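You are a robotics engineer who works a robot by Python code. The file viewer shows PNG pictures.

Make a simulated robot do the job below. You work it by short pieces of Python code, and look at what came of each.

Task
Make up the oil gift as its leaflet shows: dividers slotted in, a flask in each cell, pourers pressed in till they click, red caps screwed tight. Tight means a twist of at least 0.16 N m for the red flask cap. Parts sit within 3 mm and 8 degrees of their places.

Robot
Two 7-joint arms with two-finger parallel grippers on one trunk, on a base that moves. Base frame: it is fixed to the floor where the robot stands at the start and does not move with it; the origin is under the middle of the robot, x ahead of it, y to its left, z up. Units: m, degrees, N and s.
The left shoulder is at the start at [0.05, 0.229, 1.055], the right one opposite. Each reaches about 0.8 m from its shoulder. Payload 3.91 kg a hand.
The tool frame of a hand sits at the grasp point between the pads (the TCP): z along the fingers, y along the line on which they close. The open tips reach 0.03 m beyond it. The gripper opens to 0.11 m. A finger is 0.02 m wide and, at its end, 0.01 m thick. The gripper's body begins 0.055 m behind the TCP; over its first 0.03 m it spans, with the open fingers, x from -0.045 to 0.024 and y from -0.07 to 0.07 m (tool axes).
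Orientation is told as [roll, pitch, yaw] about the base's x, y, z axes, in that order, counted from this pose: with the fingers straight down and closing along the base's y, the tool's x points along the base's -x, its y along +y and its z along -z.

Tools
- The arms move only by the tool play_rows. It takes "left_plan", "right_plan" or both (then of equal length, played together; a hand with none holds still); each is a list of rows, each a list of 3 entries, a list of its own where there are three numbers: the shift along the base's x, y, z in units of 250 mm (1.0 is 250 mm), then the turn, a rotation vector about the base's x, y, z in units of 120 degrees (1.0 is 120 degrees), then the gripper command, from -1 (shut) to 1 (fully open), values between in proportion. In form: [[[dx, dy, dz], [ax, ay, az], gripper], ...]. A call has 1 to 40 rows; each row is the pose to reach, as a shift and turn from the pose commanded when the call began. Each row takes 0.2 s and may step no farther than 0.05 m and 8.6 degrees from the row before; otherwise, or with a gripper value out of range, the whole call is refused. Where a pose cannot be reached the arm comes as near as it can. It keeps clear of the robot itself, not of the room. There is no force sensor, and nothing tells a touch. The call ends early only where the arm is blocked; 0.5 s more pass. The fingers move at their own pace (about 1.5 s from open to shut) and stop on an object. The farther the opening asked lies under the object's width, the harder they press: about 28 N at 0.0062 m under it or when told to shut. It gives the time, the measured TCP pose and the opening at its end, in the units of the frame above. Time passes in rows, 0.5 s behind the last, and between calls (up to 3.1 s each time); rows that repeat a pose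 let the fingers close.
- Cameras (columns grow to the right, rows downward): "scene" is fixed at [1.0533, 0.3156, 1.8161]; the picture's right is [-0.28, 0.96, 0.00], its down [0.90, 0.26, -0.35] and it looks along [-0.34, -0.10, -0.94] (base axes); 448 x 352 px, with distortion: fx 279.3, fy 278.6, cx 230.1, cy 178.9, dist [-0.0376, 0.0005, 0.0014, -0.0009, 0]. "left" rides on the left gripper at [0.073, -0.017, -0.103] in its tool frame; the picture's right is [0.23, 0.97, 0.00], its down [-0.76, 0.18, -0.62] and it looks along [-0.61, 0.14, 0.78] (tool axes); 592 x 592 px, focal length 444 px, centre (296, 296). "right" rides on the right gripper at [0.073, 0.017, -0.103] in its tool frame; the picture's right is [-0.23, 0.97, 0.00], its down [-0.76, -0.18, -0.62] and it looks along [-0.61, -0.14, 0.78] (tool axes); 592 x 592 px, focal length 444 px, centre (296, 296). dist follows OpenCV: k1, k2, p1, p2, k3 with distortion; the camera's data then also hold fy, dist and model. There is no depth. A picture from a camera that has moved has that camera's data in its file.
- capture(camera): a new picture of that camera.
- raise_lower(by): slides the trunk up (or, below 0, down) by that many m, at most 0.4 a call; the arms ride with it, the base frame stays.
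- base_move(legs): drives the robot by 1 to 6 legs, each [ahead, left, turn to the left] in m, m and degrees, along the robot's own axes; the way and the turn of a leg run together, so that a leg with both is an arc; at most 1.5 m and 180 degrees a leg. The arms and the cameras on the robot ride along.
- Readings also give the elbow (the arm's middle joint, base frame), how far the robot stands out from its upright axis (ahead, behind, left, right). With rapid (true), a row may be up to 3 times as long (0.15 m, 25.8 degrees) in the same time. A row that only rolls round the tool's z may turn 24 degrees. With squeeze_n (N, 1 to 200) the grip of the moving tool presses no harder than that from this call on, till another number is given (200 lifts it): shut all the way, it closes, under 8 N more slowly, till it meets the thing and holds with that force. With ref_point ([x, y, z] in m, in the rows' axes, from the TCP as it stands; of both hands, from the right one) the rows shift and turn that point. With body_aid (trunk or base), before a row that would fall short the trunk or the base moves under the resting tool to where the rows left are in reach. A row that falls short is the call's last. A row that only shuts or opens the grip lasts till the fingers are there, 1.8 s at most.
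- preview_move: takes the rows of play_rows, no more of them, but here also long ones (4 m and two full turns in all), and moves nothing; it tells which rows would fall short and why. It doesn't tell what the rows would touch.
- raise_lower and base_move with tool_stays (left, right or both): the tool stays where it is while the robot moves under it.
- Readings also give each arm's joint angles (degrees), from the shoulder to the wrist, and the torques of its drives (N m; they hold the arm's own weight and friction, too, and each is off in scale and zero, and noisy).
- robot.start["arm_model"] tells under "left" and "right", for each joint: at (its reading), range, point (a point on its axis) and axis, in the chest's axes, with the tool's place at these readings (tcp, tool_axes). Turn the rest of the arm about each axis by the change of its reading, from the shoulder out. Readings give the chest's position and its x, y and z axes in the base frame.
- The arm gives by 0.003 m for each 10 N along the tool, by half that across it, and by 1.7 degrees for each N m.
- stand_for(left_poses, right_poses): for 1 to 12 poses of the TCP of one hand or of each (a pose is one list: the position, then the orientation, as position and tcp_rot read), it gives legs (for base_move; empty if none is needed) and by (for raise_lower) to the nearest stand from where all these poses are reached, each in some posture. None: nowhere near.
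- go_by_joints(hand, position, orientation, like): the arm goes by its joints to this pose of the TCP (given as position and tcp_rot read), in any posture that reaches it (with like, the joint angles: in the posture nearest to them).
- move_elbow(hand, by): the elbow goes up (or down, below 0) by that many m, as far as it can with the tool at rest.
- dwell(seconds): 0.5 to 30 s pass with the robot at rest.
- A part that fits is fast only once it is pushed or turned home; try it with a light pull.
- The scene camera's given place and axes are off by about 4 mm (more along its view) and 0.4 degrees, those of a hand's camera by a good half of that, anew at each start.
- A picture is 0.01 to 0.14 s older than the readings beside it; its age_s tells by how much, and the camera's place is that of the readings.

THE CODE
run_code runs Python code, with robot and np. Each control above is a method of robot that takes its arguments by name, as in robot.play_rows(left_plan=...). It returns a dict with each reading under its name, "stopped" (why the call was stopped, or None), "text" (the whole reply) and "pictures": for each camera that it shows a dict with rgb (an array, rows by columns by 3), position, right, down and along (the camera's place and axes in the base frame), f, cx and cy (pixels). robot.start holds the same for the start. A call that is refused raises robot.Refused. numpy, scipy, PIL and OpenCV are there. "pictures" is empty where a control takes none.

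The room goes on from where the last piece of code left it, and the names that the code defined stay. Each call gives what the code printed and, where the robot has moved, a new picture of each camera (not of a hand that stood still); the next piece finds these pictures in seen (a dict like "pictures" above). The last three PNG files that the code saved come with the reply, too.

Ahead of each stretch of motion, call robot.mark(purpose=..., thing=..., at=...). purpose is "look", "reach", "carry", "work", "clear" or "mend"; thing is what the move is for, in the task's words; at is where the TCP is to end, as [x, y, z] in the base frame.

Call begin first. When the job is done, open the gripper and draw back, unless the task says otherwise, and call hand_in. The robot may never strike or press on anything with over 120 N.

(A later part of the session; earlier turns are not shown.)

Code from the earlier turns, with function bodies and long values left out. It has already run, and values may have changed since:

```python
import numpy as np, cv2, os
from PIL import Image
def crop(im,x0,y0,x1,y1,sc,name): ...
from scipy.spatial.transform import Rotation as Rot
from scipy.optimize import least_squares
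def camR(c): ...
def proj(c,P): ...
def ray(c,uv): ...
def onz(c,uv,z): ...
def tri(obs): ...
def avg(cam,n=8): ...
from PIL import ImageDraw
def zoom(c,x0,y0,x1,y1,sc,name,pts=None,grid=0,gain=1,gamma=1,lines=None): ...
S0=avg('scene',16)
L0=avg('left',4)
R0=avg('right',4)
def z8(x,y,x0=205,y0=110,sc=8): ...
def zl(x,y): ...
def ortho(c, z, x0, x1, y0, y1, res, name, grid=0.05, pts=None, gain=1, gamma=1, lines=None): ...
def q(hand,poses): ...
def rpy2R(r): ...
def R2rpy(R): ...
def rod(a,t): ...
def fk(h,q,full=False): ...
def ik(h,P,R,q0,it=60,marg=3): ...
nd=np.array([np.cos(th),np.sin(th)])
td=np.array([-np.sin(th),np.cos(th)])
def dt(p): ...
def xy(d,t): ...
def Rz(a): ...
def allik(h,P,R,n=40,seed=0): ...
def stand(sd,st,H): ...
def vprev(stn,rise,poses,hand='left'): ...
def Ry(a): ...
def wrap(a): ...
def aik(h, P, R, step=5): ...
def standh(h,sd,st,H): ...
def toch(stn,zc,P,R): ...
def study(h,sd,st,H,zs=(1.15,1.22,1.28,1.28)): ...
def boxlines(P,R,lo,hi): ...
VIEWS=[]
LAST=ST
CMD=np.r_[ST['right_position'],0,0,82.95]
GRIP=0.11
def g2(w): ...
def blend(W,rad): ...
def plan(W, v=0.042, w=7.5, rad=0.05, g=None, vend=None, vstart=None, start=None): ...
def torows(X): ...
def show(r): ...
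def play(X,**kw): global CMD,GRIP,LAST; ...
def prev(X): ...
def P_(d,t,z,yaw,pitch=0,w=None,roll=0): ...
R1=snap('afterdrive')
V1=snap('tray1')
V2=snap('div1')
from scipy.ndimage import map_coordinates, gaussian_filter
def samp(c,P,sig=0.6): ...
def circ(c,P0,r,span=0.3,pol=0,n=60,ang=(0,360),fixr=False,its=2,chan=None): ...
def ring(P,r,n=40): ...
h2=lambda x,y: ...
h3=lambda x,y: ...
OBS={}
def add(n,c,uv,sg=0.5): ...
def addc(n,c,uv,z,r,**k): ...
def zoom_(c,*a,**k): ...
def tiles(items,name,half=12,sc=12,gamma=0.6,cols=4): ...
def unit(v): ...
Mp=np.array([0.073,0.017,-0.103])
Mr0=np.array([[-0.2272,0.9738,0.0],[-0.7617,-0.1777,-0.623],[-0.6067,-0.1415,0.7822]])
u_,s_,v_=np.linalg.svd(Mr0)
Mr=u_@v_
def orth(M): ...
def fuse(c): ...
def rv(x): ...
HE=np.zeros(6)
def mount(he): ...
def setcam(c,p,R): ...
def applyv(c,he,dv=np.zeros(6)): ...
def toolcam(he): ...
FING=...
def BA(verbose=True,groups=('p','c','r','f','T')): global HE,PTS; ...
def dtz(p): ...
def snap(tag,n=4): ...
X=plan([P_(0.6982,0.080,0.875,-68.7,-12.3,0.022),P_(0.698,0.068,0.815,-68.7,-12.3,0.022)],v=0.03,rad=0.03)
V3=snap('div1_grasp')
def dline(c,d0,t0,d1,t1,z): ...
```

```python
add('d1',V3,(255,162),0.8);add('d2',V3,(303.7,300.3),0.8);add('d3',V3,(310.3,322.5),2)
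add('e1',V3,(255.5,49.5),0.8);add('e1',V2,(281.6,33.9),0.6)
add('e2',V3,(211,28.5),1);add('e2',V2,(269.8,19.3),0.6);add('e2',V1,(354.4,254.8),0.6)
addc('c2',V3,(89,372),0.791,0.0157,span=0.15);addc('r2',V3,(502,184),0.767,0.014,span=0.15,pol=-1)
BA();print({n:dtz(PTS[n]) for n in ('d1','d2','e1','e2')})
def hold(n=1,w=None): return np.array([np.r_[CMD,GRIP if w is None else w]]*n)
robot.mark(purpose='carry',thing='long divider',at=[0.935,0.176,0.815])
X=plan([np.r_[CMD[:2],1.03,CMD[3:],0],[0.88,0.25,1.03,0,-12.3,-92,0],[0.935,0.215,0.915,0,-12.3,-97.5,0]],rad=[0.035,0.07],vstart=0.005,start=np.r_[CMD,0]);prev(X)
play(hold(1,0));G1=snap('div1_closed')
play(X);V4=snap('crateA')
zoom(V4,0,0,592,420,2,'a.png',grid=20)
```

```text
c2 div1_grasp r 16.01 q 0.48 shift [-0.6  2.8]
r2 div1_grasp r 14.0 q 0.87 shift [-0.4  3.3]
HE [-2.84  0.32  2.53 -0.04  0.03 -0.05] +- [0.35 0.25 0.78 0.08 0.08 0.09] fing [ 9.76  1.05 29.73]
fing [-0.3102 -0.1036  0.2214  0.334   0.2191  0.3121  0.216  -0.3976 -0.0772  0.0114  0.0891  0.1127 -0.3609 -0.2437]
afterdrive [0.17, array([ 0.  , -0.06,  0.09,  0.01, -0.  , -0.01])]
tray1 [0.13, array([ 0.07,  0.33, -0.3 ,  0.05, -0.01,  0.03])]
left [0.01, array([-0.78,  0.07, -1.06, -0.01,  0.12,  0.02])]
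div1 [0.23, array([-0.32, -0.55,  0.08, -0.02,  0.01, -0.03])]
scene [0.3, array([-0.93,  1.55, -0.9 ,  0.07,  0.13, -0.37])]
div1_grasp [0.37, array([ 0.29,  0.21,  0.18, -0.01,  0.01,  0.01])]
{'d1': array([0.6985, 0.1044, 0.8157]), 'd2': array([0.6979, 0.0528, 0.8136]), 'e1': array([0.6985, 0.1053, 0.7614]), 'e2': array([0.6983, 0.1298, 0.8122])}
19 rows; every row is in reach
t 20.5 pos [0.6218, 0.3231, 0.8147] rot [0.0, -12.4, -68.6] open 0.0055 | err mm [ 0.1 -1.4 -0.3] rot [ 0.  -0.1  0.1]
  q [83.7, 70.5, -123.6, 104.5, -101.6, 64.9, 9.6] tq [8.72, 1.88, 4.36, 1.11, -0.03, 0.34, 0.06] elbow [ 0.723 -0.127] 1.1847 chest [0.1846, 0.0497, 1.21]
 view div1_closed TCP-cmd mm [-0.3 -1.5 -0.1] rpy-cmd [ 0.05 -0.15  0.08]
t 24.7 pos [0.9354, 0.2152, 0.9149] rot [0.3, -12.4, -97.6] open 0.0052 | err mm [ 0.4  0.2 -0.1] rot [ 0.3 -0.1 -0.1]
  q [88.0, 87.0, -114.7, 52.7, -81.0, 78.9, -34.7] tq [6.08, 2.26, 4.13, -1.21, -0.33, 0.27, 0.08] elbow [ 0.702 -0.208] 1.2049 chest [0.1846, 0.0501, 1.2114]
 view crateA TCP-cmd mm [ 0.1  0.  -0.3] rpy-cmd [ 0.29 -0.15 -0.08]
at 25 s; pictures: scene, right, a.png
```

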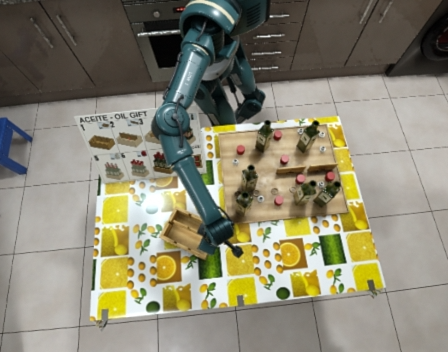

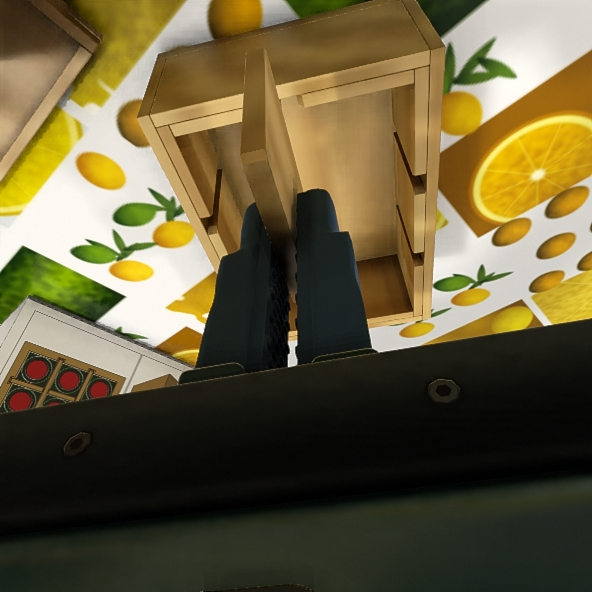

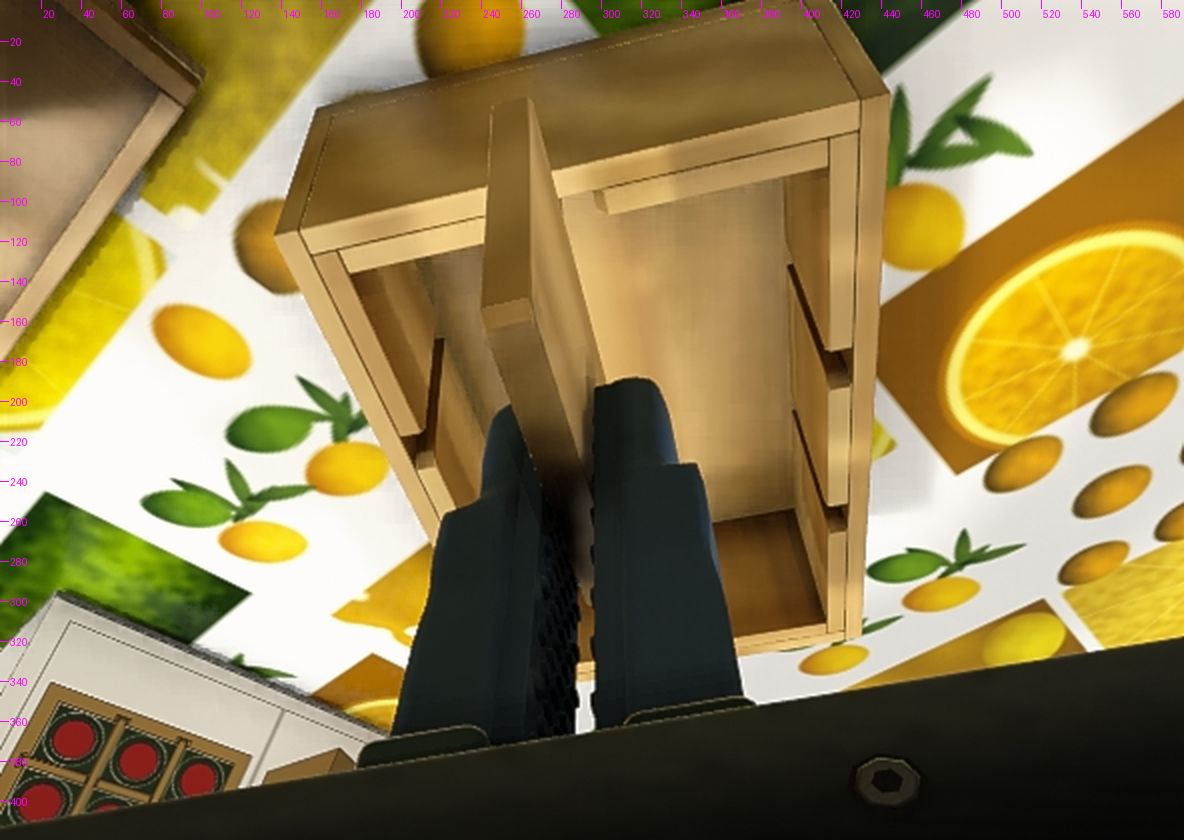

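```python
zoom(V4,125,30,320,290,5,'a.png',grid=10,gamma=0.9)
zoom(V4,280,0,460,335,4,'b.png',grid=10,gamma=0.9)
def blob(c,uv,half,thr=0.5,z=0.755):
    # centroid (in the table plane) of a yellow blob on white
    P=onz(c,uv,z);res=0.0002
    o=ortho(c,z,P[0]-half,P[0]+half,P[1]-half,P[1]+half,res,None,grid=0).astype(float)
    m=(o[:,:,2]/np.maximum(o[:,:,0],1)<thr).astype(np.uint8);n,l,st,ce=cv2.connectedComponentsWithStats(m)
    k=l[l.shape[0]//2,l.shape[1]//2];Q=np.array([P[0]+half-ce[k][1]*res,P[1]+half-ce[k][0]*res,z]);print(c['tag'],Q,st[k]);return proj(c,Q)[0]
for n,c,uv in [('T1',V2,h2(915,520)),('T1',V4,h2(202,341)),('T1',S0,(214.1,206.8)),('T2',V4,h2(262,541)),('T2',S0,(198.6,195.0)),('T3',V4,h2(1112,490)),('T3',S0,(141.3,265.6))]:
    add(n,c,blob(c,uv,0.025,0.55),0.5)
BA();print({n:PTS[n] for n in ('T1','T2','T3')})
```

```text
div1 [0.8004 0.1867 0.755 ] [   56    57   148   127 14386]
crateA [0.8043 0.1855 0.755 ] [   55    64   149   127 14626]
scene [0.8014 0.1846 0.755 ] [   53    57   129   111 11007]
crateA [0.7659 0.1027 0.755 ] [   42    46   151   161 15833]
scene [0.771  0.1121 0.755 ] [    0     0   250   251 50275]
crateA [ 1.0839 -0.0052  0.755 ] [   68    55   131   140 14443]
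scene [ 1.0829 -0.0084  0.755 ] [   66    65   116   122 10794]
HE [-2.89  0.28  2.6  -0.06  0.04 -0.04] +- [0.35 0.24 0.78 0.08 0.08 0.07] fing [ 9.75  1.03 29.78]
fing [-0.28   -0.0891  0.255   0.3421  0.199   0.3055  0.2079 -0.338  -0.082   0.0635  0.0912  0.0587 -0.345  -0.3049]
afterdrive [0.19, array([ 0.02, -0.07,  0.12,  0.  , -0.01, -0.01])]
tray1 [0.13, array([ 0.07,  0.32, -0.26,  0.04, -0.01,  0.03])]
left [0.02, array([-0.83,  0.01, -1.17, -0.01,  0.13,  0.02])]
div1 [0.22, array([-0.3 , -0.58,  0.1 , -0.02,  0.  , -0.02])]
scene [('T2', [-1.7, -2.2]), 0.66, array([ 0.12,  2.21,  0.86,  0.02,  0.14, -0.33])]
div1_grasp [0.36, array([ 0.35,  0.21,  0.12, -0.01,  0.01,  0.01])]
crateA [0.18, array([-0.1 ,  0.04, -0.05,  0.01, -0.01, -0.02])]
{'T1': array([0.8025, 0.1843, 0.7523]), 'T2': array([0.7641, 0.1012, 0.7524]), 'T3': array([ 1.0851, -0.0086,  0.7523])}
at 25 s; pictures: a.png, b.png
```

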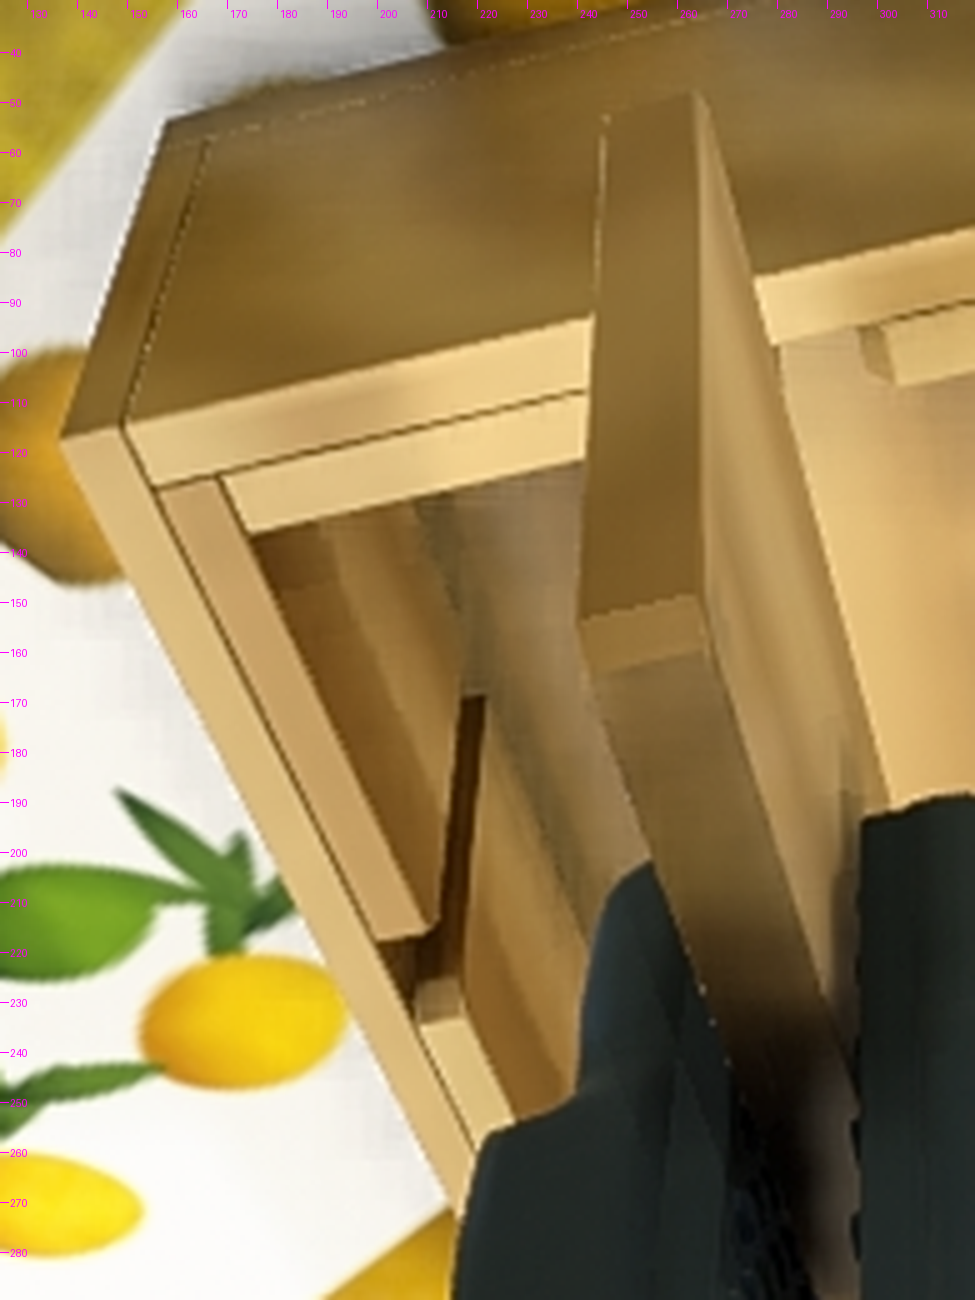

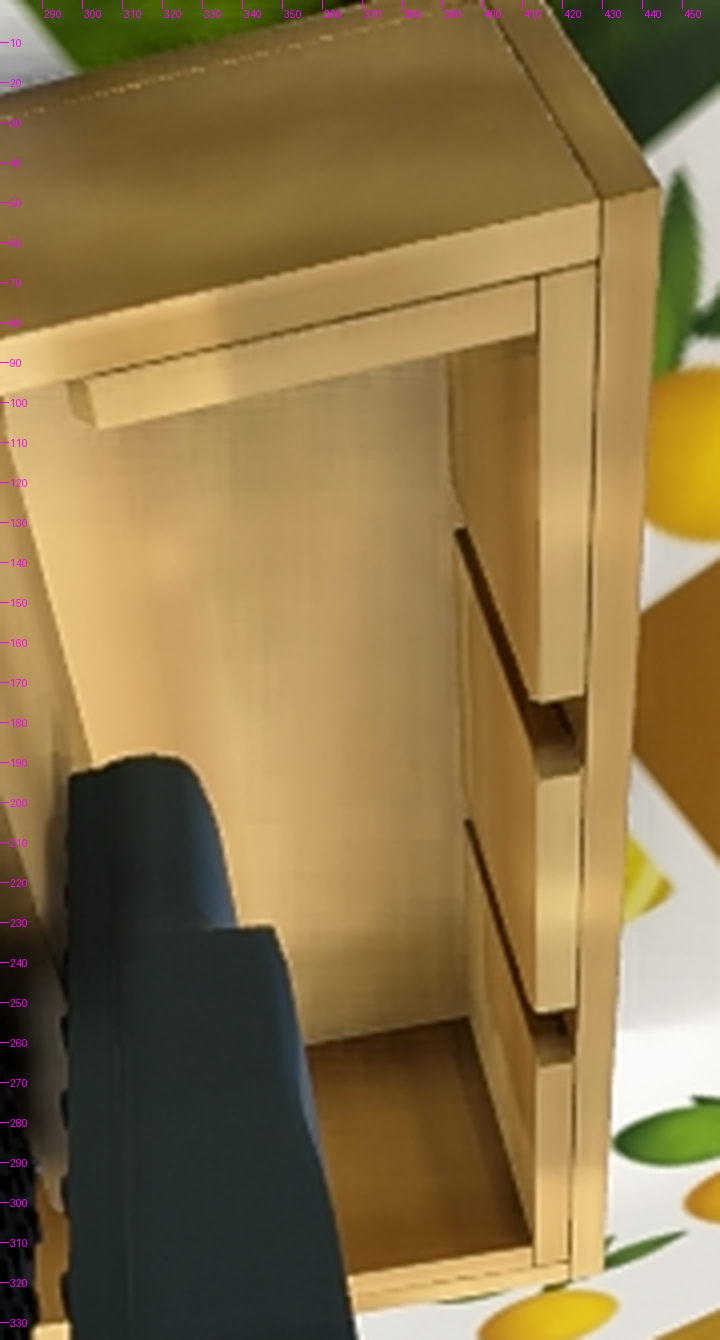

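```python
OBS['T2']=[o for o in OBS['T2'] if o[0] is not S0]
ZT=0.7523
def cpt(K,u,v,z): # K: cx,cy,yaw ; u along long axis (+y side), v across (+x side)
    return np.r_[K[:2]+Rz(K[2])[:2,:2]@[v,u],z]
def crate_pts(x):
    K=x[:3];zt,Lo,Wo,w1,w2,zf,sp,sh=x[3:]
    L1,W1,L2,W2=Lo-w1,Wo-w1,Lo-w1-w2,Wo-w1-w2
    return np.array([cpt(K,*a) for a in [(Lo,-Wo,zt),(Lo,Wo,zt),(-Lo,Wo,zt),(Lo,-Wo,ZT),(L1,-W1,zt),(L1,W1,zt),(-L1,W1,zt),(L2,-W2,zt),(L2,W2,zt),(-L2,W2,zt),(-L2,W2,zf),(sp+sh,W2,zt),(sp-sh,W2,zt),(-sp+sh,W2,zt),(-sp-sh,W2,zt),(sp+sh,-W2,zt),(sp-sh,-W2,zt),(L1,sh,zt),(L2,sh,zt)]])
uv4=np.array([(136.6,117.3),(444.5,46.3),(430,317.6),(157.6,54),(155.5,127.2),(429,64.8),(421.7,315),(174.5,136.3),(413.3,82.8),(412.8,311),(396.3,253.3),(414.5,175),(414,194),(413,252.5),(413.2,265.3),(210.5,216.3),(217.3,233),(299.7,94.5),(303.5,106.7)])
o=least_squares(lambda x:(proj(V4,crate_pts(x))-uv4).ravel(),[0.929,0.128,-7.5,0.81,0.092,0.064,.006,.006,0.758,0.0277,0.0045],x_scale='jac')
CX=o.x;print(CX,np.abs(o.fun).max(),o.fun.reshape(-1,2).round(1).tolist())
print('slot wall',Rz(-CX[2])@(onz(V4,(295.8,95.5),CX[3]-0.003)-np.r_[CX[:2],0]))
print(proj(S0,crate_pts(CX)[:3]),[z8(*p,145,195,10) for p in [(752,315),(598,650),(147,415)]])
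# divider in hand
def intool(c,P): return c['tR'].T@(np.array(P)-c['tP'])
tc=toolcam(HE)
def ony(c,uv,y): d=ray(c,uv);p=np.array(c['position']);return p+d*(y-p[1])/d[1]
for uv,y in [((240.5,154),-.0027),((264.5,148.3),.0027),((243,164),-.0027),((266.5,159.5),.0027),((245.5,52.5),-.0027),((264,48),.0027)]: print(uv,ony(tc,uv,y))
for n in ('d1','e1','d2'): print(n,intool(G1,PTS[n]),proj(tc,intool(G1,PTS[n])))
tiles([(c,uv) for uv in [(243,158),(265,153),(255,50),(293,300)] for c in (V3,G1,V4)],'a.png',half=16,sc=10,cols=3,gamma=0.8)
```

```text
[ 0.9248  0.1302 -8.802   0.8158  0.092   0.0643  0.0059  0.0059  0.7596  0.0275  0.0058] 0.9056296808385866 [[-0.2, 0.3], [-0.0, -0.1], [-0.2, 0.4], [0.1, 0.0], [-0.1, -0.1], [-0.2, 0.1], [-0.1, -0.5], [-0.7, -0.0], [0.6, -0.2], [0.3, -0.1], [0.6, -0.2], [-0.9, 0.7], [-0.5, 0.2], [0.3, -0.0], [0.1, 0.3], [0.0, -0.3], [0.6, -0.9], [0.8, -0.4], [-0.3, 0.7]]
slot wall [0.0036 0.0845 0.8128]
[[219.9931 225.6444]
 [204.1613 259.116 ]
 [157.8541 236.8794]] [(219.7, 226.0), (204.3, 259.5), (159.2, 236.0)]
(240.5, 154) [ 0.0376 -0.0027 -0.0048]
(264.5, 148.3) [ 0.0374  0.0027 -0.0043]
(243, 164) [ 0.0355 -0.0027 -0.0054]
(266.5, 159.5) [ 0.0355  0.0027 -0.0059]
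(245.5, 52.5) [ 0.049  -0.0027  0.0459]
(264, 48) [0.0486 0.0027 0.048 ]
d1 [ 0.0365  0.0009 -0.0088] [[256.5347 161.8955]]
e1 [0.0492 0.001  0.0441] [[256.8486  49.7665]]
d2 [-0.0134  0.0009  0.0044] [[305.3253 300.3346]]
at 25 s; pictures: a.png
```

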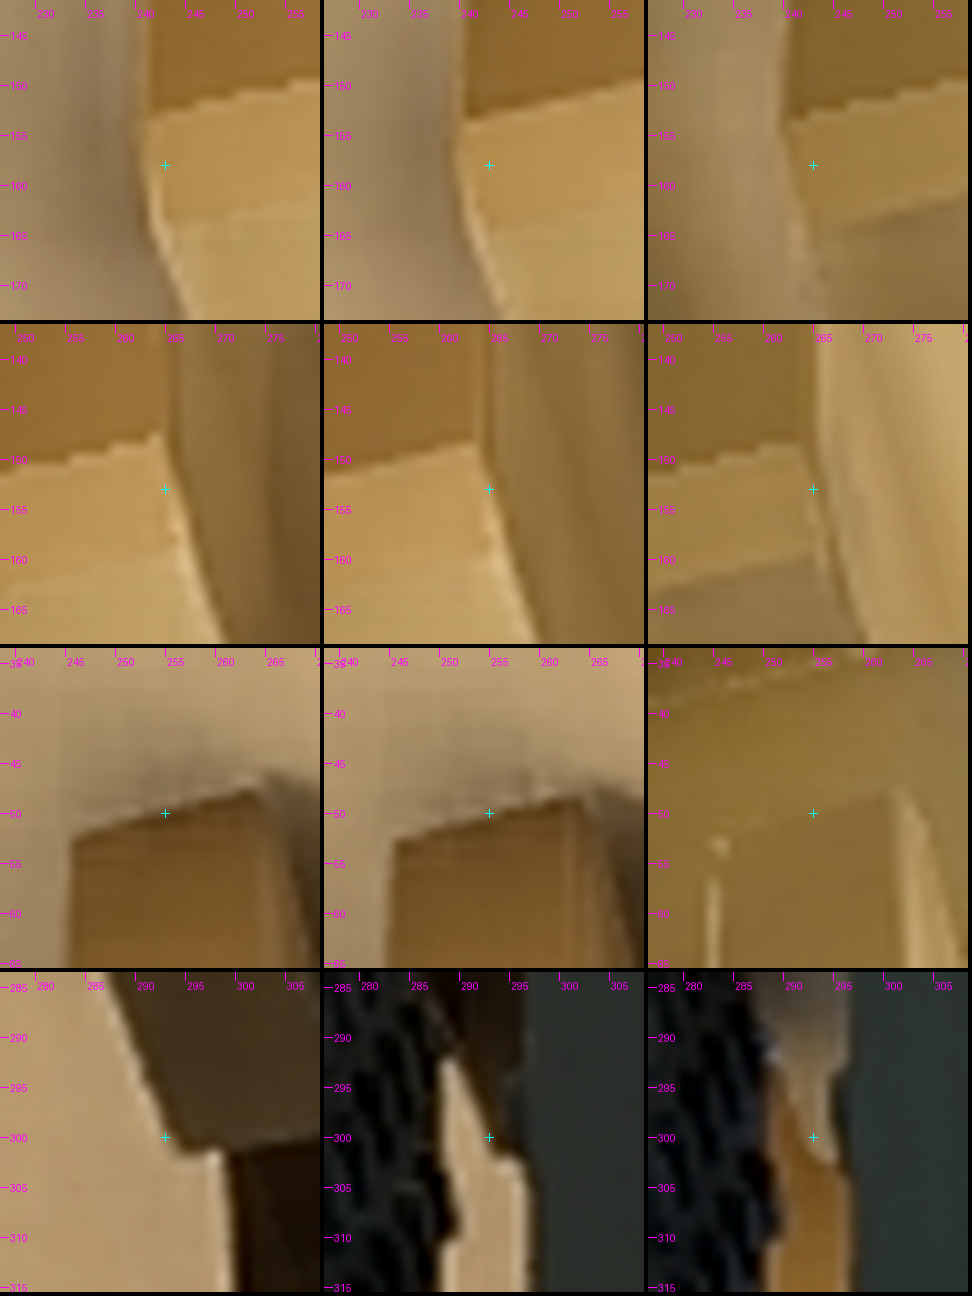

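```python
K=CX[:3].copy();ZR=CX[3]
Ract=rpy2R([0,-12.46,K[2]-90]);e1t=np.array([0.0492,0,0.0441])
Pt=cpt(K,0.0852,0,ZR+0.008)-Ract@e1t;print(Pt)
X=plan([np.r_[Pt+[0.001,0.006,0.018],-0.28,-12.3,K[2]-90+0.08],np.r_[Pt,-0.28,-12.3,K[2]-90+0.08]],v=0.02,rad=0.015,vend=0.005)
play(X);V5=snap('crateB')
def incr(P,K_=None):
    K_=K if K_ is None else K_;a=Rz(-K_[2])@(np.array(P)-np.r_[K_[:2],0]);return np.array([a[1],a[0],a[2]])
print('e1 in crate',incr(V5['tP']+V5['tR']@e1t))
zoom(V5,60,0,540,400,3,'a.png',grid=20,gamma=0.8,pts=proj(V5,crate_pts(CX)))
```

```text
[0.9319 0.1763 0.8775]
t 26.2 pos [0.9321, 0.1773, 0.8772] rot [-0.2, -12.3, -98.7] open 0.0052 | err mm [ 0.2  1.  -0.3] rot [0.1 0.  0. ]
  q [82.3, 89.8, -118.0, 54.8, -75.6, 71.4, -35.8] tq [3.86, 3.07, 3.31, -2.29, -0.09, 0.22, -0.04] elbow [ 0.694 -0.227] 1.1996 chest [0.1845, 0.0499, 1.2113]
 view crateB TCP-cmd mm [-0.6  0.5 -0.3] rpy-cmd [ 0.08 -0.01  0.06]
e1 in crate [ 0.0857 -0.0009  0.8236]
at 26 s; pictures: scene, right, a.png
```

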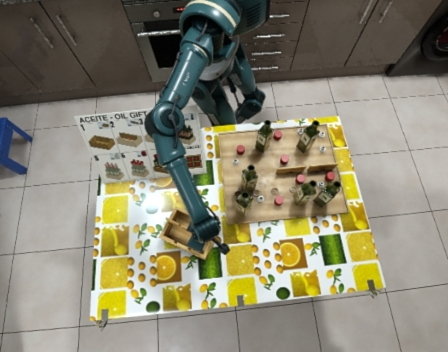

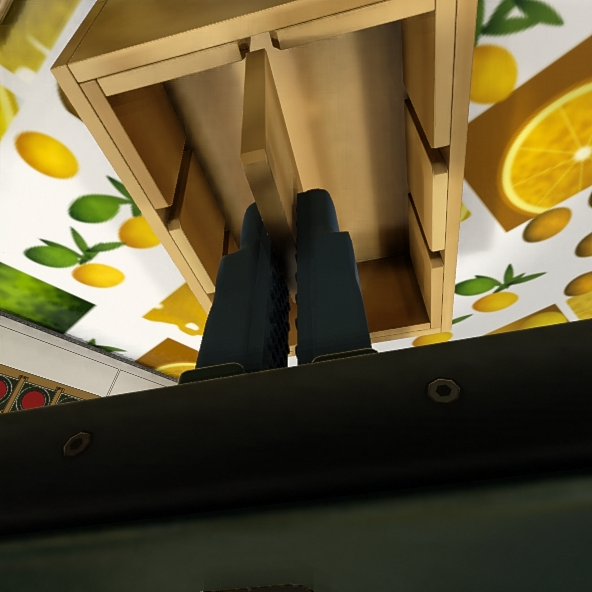

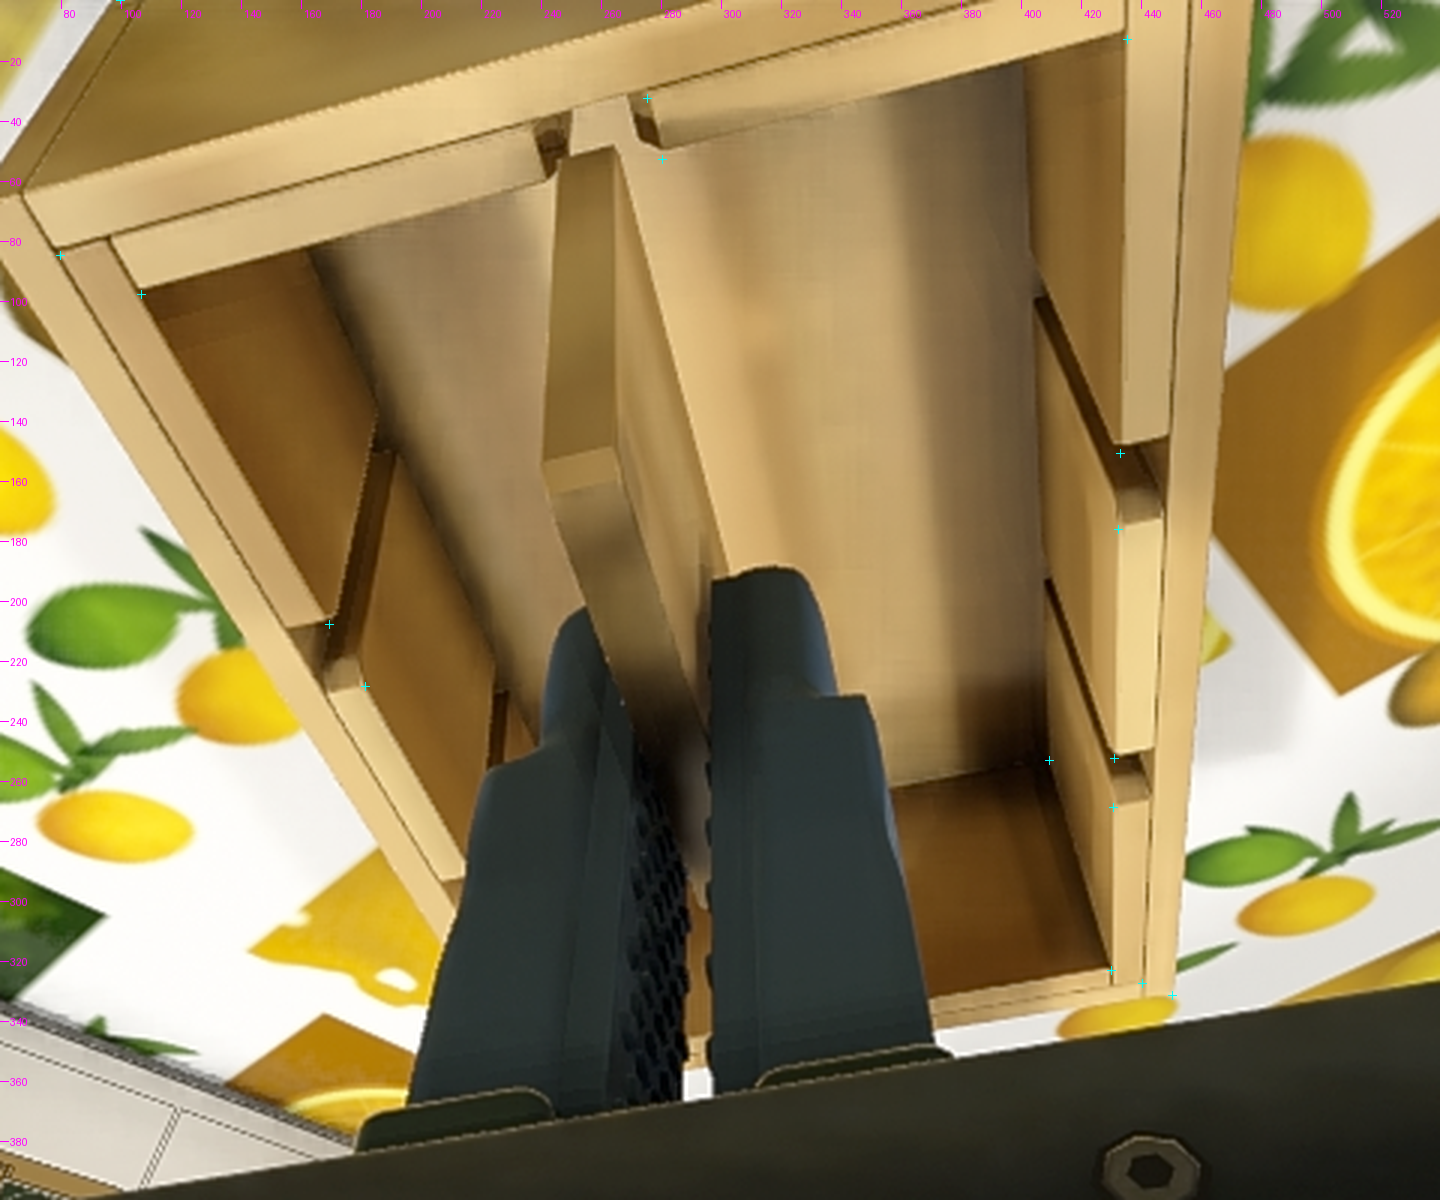

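```python
def fimg(c,sig=0.7):
    key='_f%.1f'%sig
    if key not in c: c[key]=gaussian_filter(np.sqrt(c['rgb'].astype(float)/255),(sig,sig,0))
    return c[key]
def gmask(c):
    if '_m' not in c:
        a=c['rgb'].astype(float);m=((a[:,:,2]>=0.9*a[:,:,0])&(a.max(2)<130)).astype(np.uint8)
        m=cv2.morphologyEx(m,cv2.MORPH_OPEN,np.ones((5,5)));yy,xx=np.mgrid[:592,:592];m[yy>410-xx*(91/592)-3]=1
        c['_m']=cv2.dilate(m,np.ones((9,9)))>0
    return c['_m']
def findedges(c,segs,rng,step=4,mask=None,thr=0.012):
    im=fimg(c);M=gmask(c) if mask is None else (gmask(c)|mask);out=[]
    for si,(A,B,kind) in enumerate(segs):
        a,b=proj(c,[A,B]);L=np.linalg.norm(b-a)
        if L<4 or L>3000: continue
        t=(b-a)/L;n=np.array([-t[1],t[0]]);ss=np.arange(3,L-2,step);pts=a+ss[:,None]*t
        ok=(pts>rng+2).all(1)&(pts<589-rng).all(1);pts=pts[ok]
        if len(pts)==0: continue
        pts=pts[~M[pts[:,1].round().astype(int),pts[:,0].round().astype(int)]]
        if len(pts)==0: continue
        o=np.arange(-rng-1,rng+1.01,0.25);I=0
        for k in (-1.5,0,1.5):
            Q=pts[:,None,:]+o[None,:,None]*n+k*t
            I=I+np.stack([map_coordinates(im[:,:,j],[Q[...,1],Q[...,0]],order=3,mode='nearest',prefilter=False) for j in range(3)],-1)/3
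        if kind=='dark': g=gaussian_filter(np.gradient(np.gradient(I.mean(2),0.25,axis=1),0.25,axis=1),(0,1))
        elif kind=='edge': g=np.linalg.norm(np.gradient(I,0.25,axis=1),axis=2)/1.7
        else: g=np.gradient(I,0.25,axis=1)@np.array(kind,float)
        g=g[:,4:-4];oo=o[4:-4];k=g.argmax(1)
        for p,kk,gg in zip(pts,k,g):
            if 0<kk<len(oo)-1 and gg[kk]>thr:
                dd=0.5*(gg[kk-1]-gg[kk+1])/(gg[kk-1]-2*gg[kk]+gg[kk+1]-1e-12);out.append((si,p+n*(oo[kk]+0.25*dd)))
    return out
def edgeres(c,segs,E):
    if not E: return np.zeros(0)
    a=proj(c,[s_[0] for s_ in segs]);b=proj(c,[s_[1] for s_ in segs]);t=b-a;t/=np.linalg.norm(t,axis=1)[:,None]
    si=np.array([e[0] for e in E]);p=np.array([e[1] for e in E]);d=p-a[si];return d[:,1]*t[si,0]-d[:,0]*t[si,1]
def edgefit(cs,model,x0,sig,rngs=(5,3,2),masks=None,name=None,fs=0.4,thr=0.012):
    x0=np.array(x0,float);sig=np.array(sig,float);x=x0.copy();masks=masks or [None]*len(cs)
    for rng in rngs:
        Es=[findedges(c,model(x,i),rng,mask=m,thr=thr) for i,(c,m) in enumerate(zip(cs,masks))]
        f=lambda z:np.concatenate([edgeres(c,model(x0+z*sig,i),E) for i,(c,E) in enumerate(zip(cs,Es))]+[z*0.5])
        o=least_squares(f,(x-x0)/sig,loss='cauchy',f_scale=fs*rng/2);x=x0+o.x*sig
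    r=o.fun[:-len(x)];print('  edgefit n',len(r),'inliers',int((np.abs(r)<0.7).sum()),'med',np.median(np.abs(r)).round(2))
    if name:
        c=cs[-1];ps=np.array([e[1] for e in Es[-1]]);b=np.clip(np.r_[ps.min(0)-25,ps.max(0)+25],0,592).astype(int);sc=int(np.clip(1200//max(b[2]-b[0],b[3]-b[1]),2,8))
        I=zoom(c,*b,sc,'/tmp/t.bmp',gamma=0.75,lines=[proj(c,s_[:2]) for s_ in model(x,len(cs)-1)],grid=20);D=ImageDraw.Draw(I)
        for u,v in ps: X_,Y_=(u-b[0]+.5)*sc,(v-b[1]+.5)*sc;D.ellipse([X_-1.5,Y_-1.5,X_+1.5,Y_+1.5],fill=(255,0,0))
        I.save(name)
    return x
def cratesegs(K,zt,Lo,Wo,L1,W1,L2,W2):
    S=[]
    for sg in (1,-1):
        S+=[(cpt(K,-L1,sg*W1,zt),cpt(K,L1,sg*W1,zt),'dark'),(cpt(K,-Lo,sg*Wo,zt),cpt(K,Lo,sg*Wo,zt),'edge'),(cpt(K,sg*Lo,-Wo,zt),cpt(K,sg*Lo,Wo,zt),'edge')]
        for a,b in ((-W1,-.007),(.007,W1)): S+=[(cpt(K,sg*L1,a,zt),cpt(K,sg*L1,b,zt),'dark')]
        for a,b in ((-W2,-.007),(.007,W2)): S+=[(cpt(K,sg*L2,a,zt),cpt(K,sg*L2,b,zt),'edge')]
        for a,b in ((-L2,-.035),(-.021,.021),(.035,L2)): S+=[(cpt(K,a,sg*W2,zt),cpt(K,b,sg*W2,zt),'edge')]
    return S
def polymask(*polys):
    m=np.zeros((592,592),np.uint8)
    for p in polys: cv2.fillPoly(m,[np.array(p).round().astype(np.int32)],1)
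    return cv2.dilate(m,np.ones((7,7)))>0
mdiv=polymask([(243,50),(266,45),(305,195),(260,210),(238,160)])
dims0=[0.092,0.0643,0.0861,0.0584,0.0802,0.0525]
x=edgefit([V4,V5],lambda x,i:cratesegs(x[:3]+(np.r_[x[10:12],x[13]] if i else 0),x[3]+(x[12] if i else 0),*x[4:10]),[*K,ZR,*dims0,0,0,0,0],[.003,.003,1,.003]+[.001]*6+[.0007,.0007,.0005,0.1],masks=[mdiv,mdiv],name='a.png')
print(x);CD=x[4:10]
K5=x[:3]+np.r_[x[10:12],x[13]];z5=x[3]+x[12]
print('e1 in crate',incr(V5['tP']+V5['tR']@e1t,K5),z5,'hand',R2rpy(V5['tR']),K5)
```

```text
edgefit n 1117 inliers 1056 med 0.14
[ 0.9248  0.1304 -8.8069  0.8162  0.092   0.0645  0.0861  0.0585  0.0802  0.0526  0.0001  0.0006 -0.0003  0.1074]
e1 in crate [ 0.0849 -0.0008  0.8236] 0.8159478195962174 hand [ -0.1955 -12.3092 -98.6662] [ 0.9249  0.131  -8.6995]
at 26 s; pictures: a.png
```

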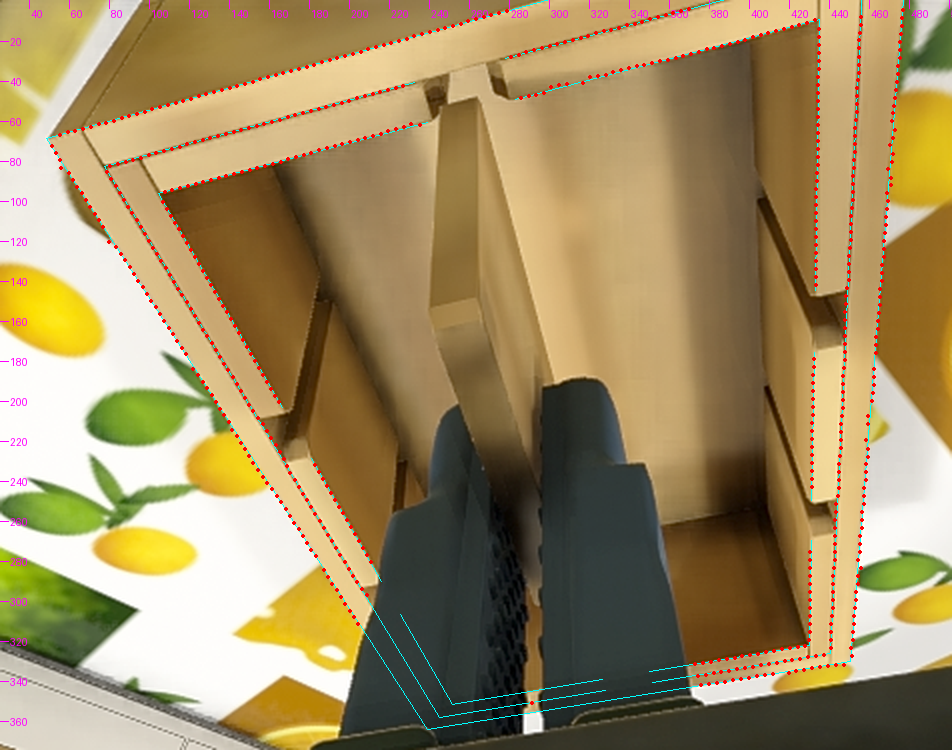

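```python
def cvec(u,v,z=0): return np.r_[Rz(K[2])[:2,:2]@[v,u],z]
K=np.array([0.92485,0.1307,-8.75]);ZR=0.816
A=CMD.copy();A[:3]+=cvec(0.0001,0.0005,-0.004);A[3]-=0.1
B=A.copy();B[2]=CMD[2]-0.022
play(plan([A,B],v=0.008,rad=0.002,vstart=0.004,vend=0.005));V6=snap('div1_in')
zoom(V6,150,0,450,380,3,'a.png',grid=20,gamma=0.8,pts=proj(V6,crate_pts(np.r_[K,CX[3:]])))
```

```text
t 27.3 pos [0.933, 0.1755, 0.8545] rot [-0.3, -12.3, -98.7] open 0.0052 | err mm [ 0.6 -0.8 -1. ] rot [0.1 0.  0. ]
  q [77.7, 86.5, -120.6, 51.3, -69.3, 67.0, -37.9] tq [4.17, 5.08, 2.85, -2.3, -0.27, 0.17, 0.08] elbow [ 0.699 -0.211] 1.1942 chest [0.1846, 0.05, 1.2113]
 view div1_in TCP-cmd mm [-0.2 -0.7 -1. ] rpy-cmd [ 0.12  0.02 -0.  ]
at 27 s; pictures: scene, right, a.png
```

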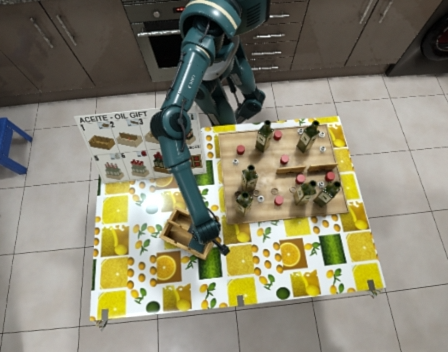

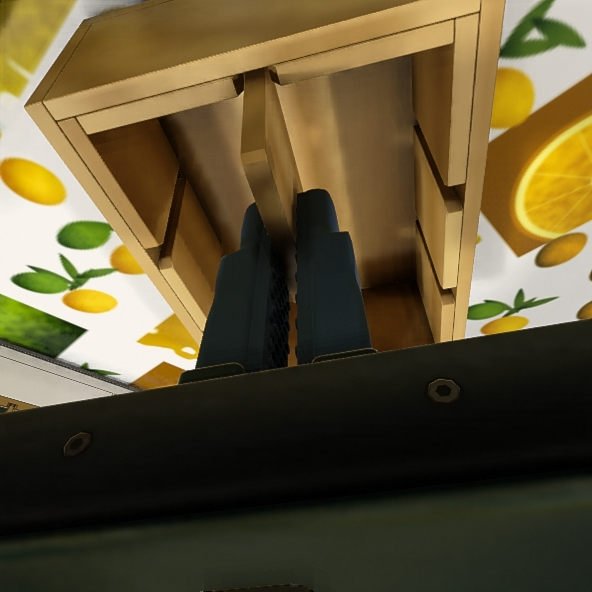

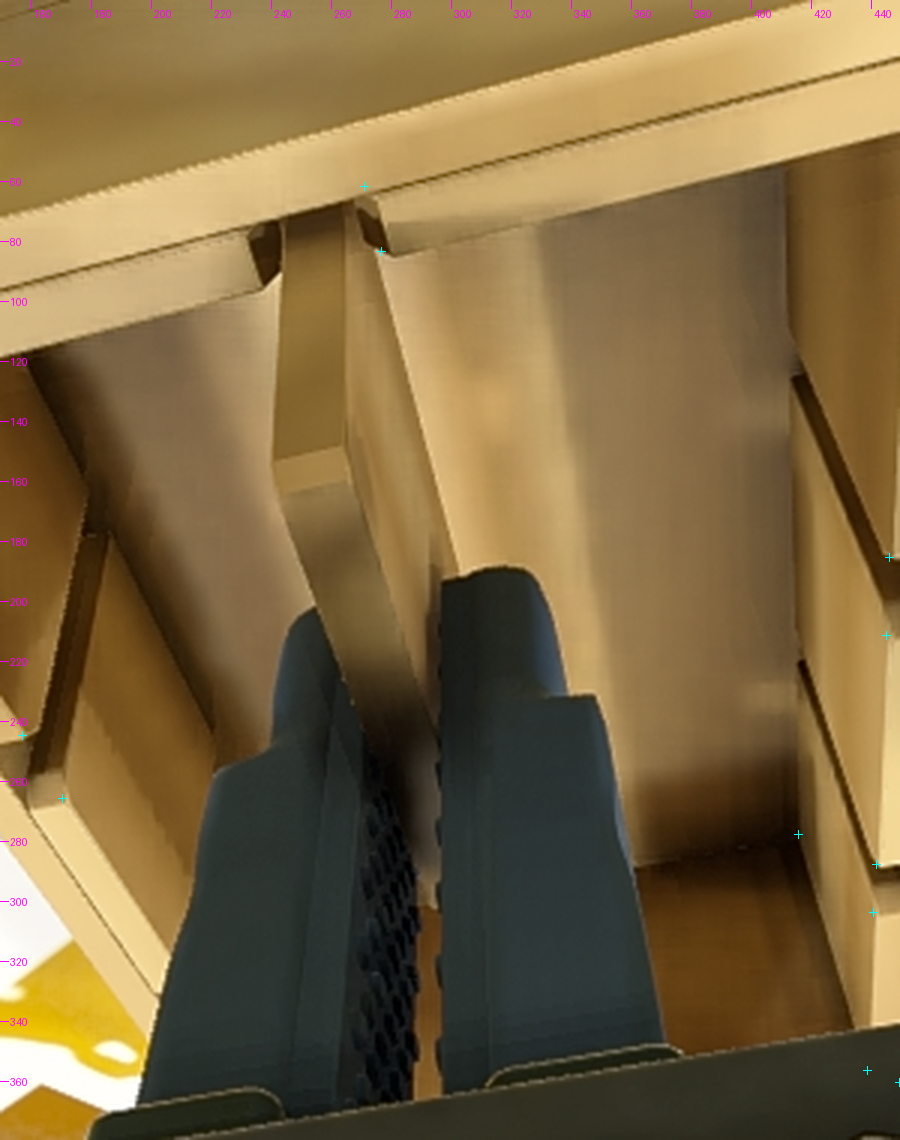

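```python
def crfit(c,mask=None,name=None,rngs=(6,3,2)):
    x=edgefit([c],lambda x,i:cratesegs(x[:3],x[3],*CD),[*K,ZR],[.002,.002,.5,.001],masks=[mask],name=name,rngs=rngs);print('  crate',x);return x
crfit(V6,mdiv)
robot.mark(purpose='work',thing='long divider',at=[float(CMD[0]),float(CMD[1]),0.814])
B=CMD.copy();B[2]=0.8135
play(plan([B],v=0.012,vstart=0.006,vend=0.003));V7=snap('div1_home')
x=crfit(V7,mdiv)
zoom(V7,150,50,450,380,3,'a.png',grid=20,gamma=0.8)
```

```text
edgefit n 666 inliers 631 med 0.17
  crate [ 0.9251  0.1298 -8.7517  0.8157]
t 28.8 pos [0.9334, 0.1767, 0.8181] rot [-0.3, -12.3, -98.8] open 0.0056 | err mm [1.  0.4 4.6] rot [ 0.1  0.  -0.1]
  q [67.6, 79.8, -122.5, 43.5, -57.1, 61.3, -42.9] tq [1.69, 4.89, -0.05, -1.48, -0.12, -0.35, 0.06] elbow [ 0.708 -0.181] 1.1739 chest [0.1829, 0.0497, 1.2114]
 view div1_home TCP-cmd mm [0.1 0.4 5.2] rpy-cmd [ 0.14  0.03 -0.04]
  edgefit n 673 inliers 653 med 0.22
  crate [ 0.9255  0.1306 -8.6734  0.8169]
at 29 s; pictures: scene, right, a.png
```

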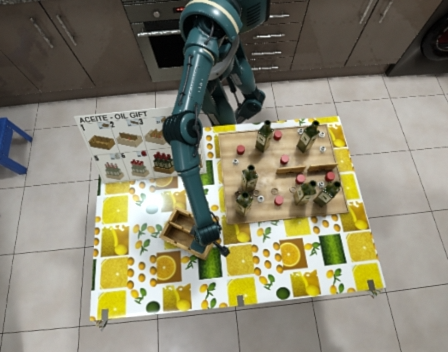

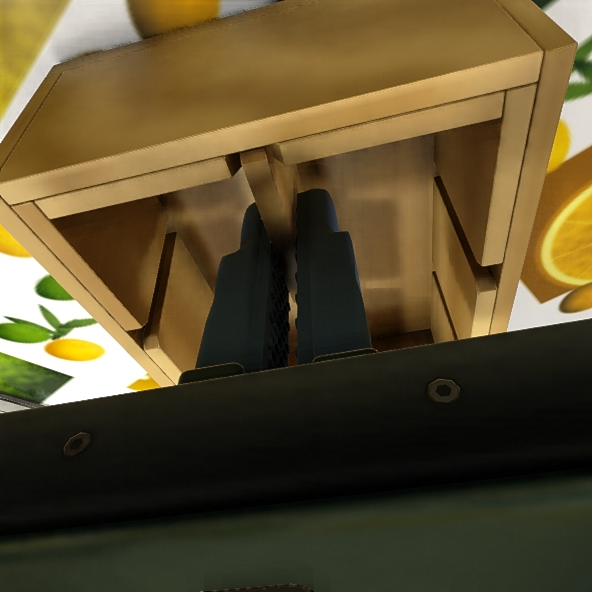

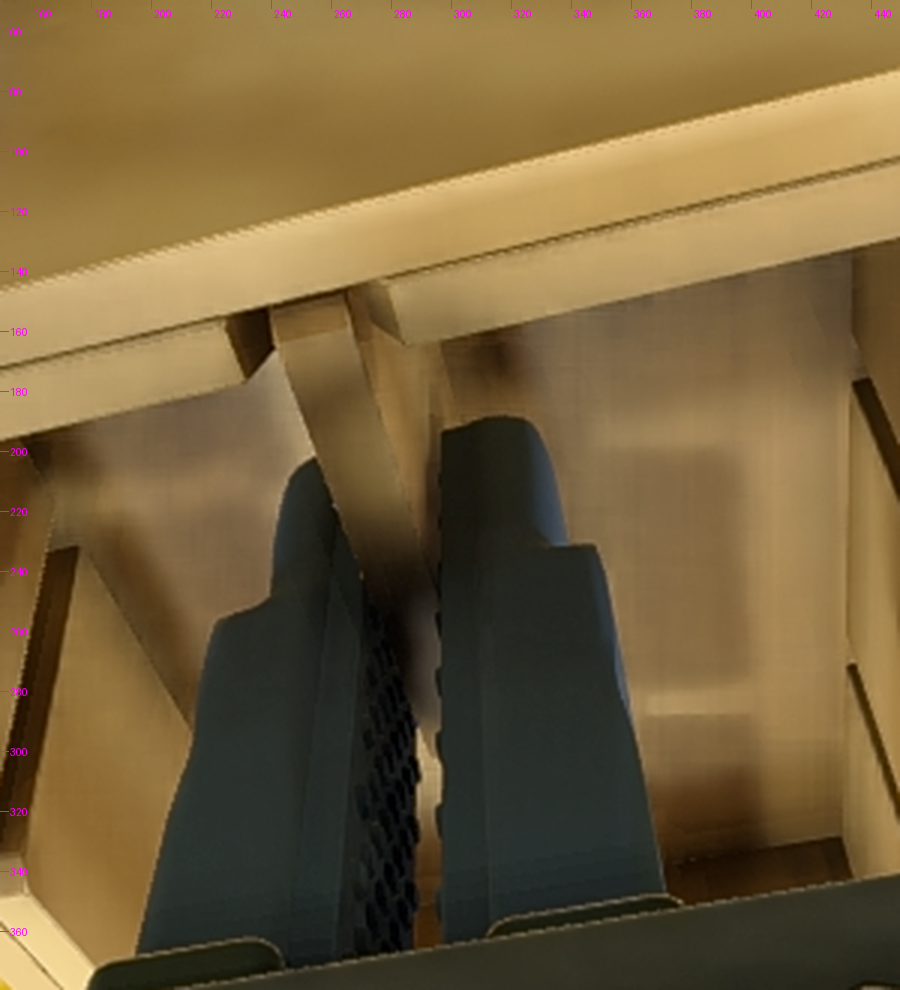

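```python
def onv(c,uv,K_,v):
    n=Rz(K_[2])@[1,0,0];p0=cpt(K_,0,v,0);d=ray(c,uv);p=np.array(c['position']);return incr(p+d*((p0-p)@n)/(d@n),K_)
K7=x[:3]
for uv,v in [((175,231.5),-.0526),((433.5,176.2),.0526),((432,270.8),.0526),((431,328.5),.0526)]: print(onv(V7,uv,K7,v),'rim',x[3])
# tray floor: bottom edge of cap c2 and ring r2 seen from V3
def along_vertical(c,P,r,zs,ang,name=None):
    out=[]
    for z in zs:
        a=np.radians(ang);U=np.c_[np.cos(a),np.sin(a),0*a];Q=np.r_[P[:2],z]+r*U
        out.append(np.linalg.norm(samp(c,Q+[0,0,.0003])-samp(c,Q-[0,0,.0003]),axis=1).mean())
    return np.round(zs[int(np.argmax(out))],4)
for c in (V1,V2,V3):
    for n,r in (('c2',.0157),('c3',.0157),('c1',.0157),('r2',.014)):
        P=PTS[n];uv=proj(c,P)[0]
        if (uv>10).all() and uv[0]<580 and uv[1]<385:
            az=np.degrees(np.arctan2(*(c['position']-P)[[1,0]]));print(c['tag'],n,along_vertical(c,P,r,np.arange(.752,.765,.0001),az+np.linspace(-50,50,21)))
tiles([(c,uv) for uv in [(255,155),(293,300)] for c in (V5,V6,V7)],'a.png',half=24,sc=8,cols=3,gamma=0.8)
```

```text
[ 0.025  -0.0526  0.7626] rim 0.8169453264658233
[0.0241 0.0526 0.761 ] rim 0.8169453264658233
[-0.0315  0.0526  0.7607] rim 0.8169453264658233
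[-0.0818  0.0526  0.7602] rim 0.8169453264658233
tray1 c2 0.7579
tray1 c3 0.7567
tray1 c1 0.7574
tray1 r2 0.7583
div1 c2 0.7575
div1 r2 0.7582
div1_grasp c2 0.7578
div1_grasp r2 0.7583
at 29 s; pictures: a.png
```

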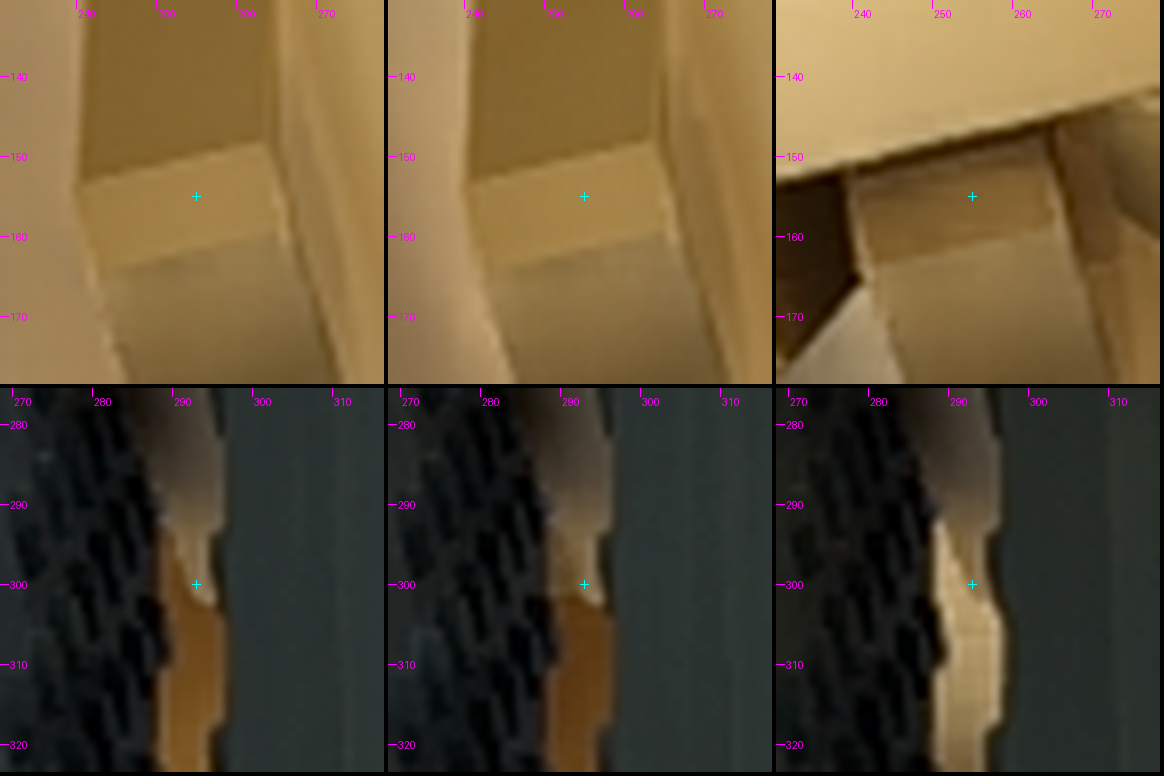

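```python
robot.mark(purpose='clear',thing='long divider',at=[float(CMD[0]),float(CMD[1]),0.9])
A=np.r_[CMD,0.02];A[2]=0.817
play([A]);
robot.mark(purpose='reach',thing='cross divider',at=[*map(float,xy(0.6995,0.21)),0.82])
X=plan([np.r_[CMD[:2],0.93,0,-8,-96,0.02],[0.84,0.25,1.015,0,0,-85,0.02],P_(0.6995,0.21,1.01,-68.75,0,0.02),P_(0.6995,0.21,0.82,-68.75,0,0.019)],rad=[0.05,0.06,0.05],vend=0.006);prev(X)
play(X);V8=snap('div2_grasp')
zoom(V8,100,0,500,400,3,'a.png',grid=20,gamma=0.7,pts=proj(V8,[[*xy(0.700,0.2405),.813],[*xy(0.6983,0.1298),.813],V8['tP']]))
```

```text
t 29.7 pos [0.9329, 0.1775, 0.8163] rot [-0.3, -12.3, -98.8] open 0.0204 | err mm [ 0.5  1.2 -0.7] rot [ 0.1  0.  -0.1]
  q [68.0, 80.3, -122.5, 44.6, -57.9, 60.9, -42.2] tq [5.5, 7.47, 2.14, -2.76, -0.18, 0.26, 0.06] elbow [ 0.708 -0.183] 1.1754 chest [0.1838, 0.0501, 1.2109]
22 rows; every row is in reach
t 34.3 pos [0.5697, 0.4575, 0.819] rot [-0.1, 0.0, -68.6] open 0.019 | err mm [-0.2  0.8 -1. ] rot [-0.1  0.   0.2]
  q [69.5, 56.6, -99.2, 89.5, -102.1, 63.8, 8.3] tq [12.78, 3.41, 5.19, 1.33, -0.18, 0.0, 0.08] elbow [ 0.717 -0.057] 1.143 chest [0.1846, 0.0508, 1.2138]
 view div2_grasp TCP-cmd mm [-0.8  0.2 -0.5] rpy-cmd [-0.11  0.05  0.08]
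at 34 s; pictures: scene, right, a.png
```

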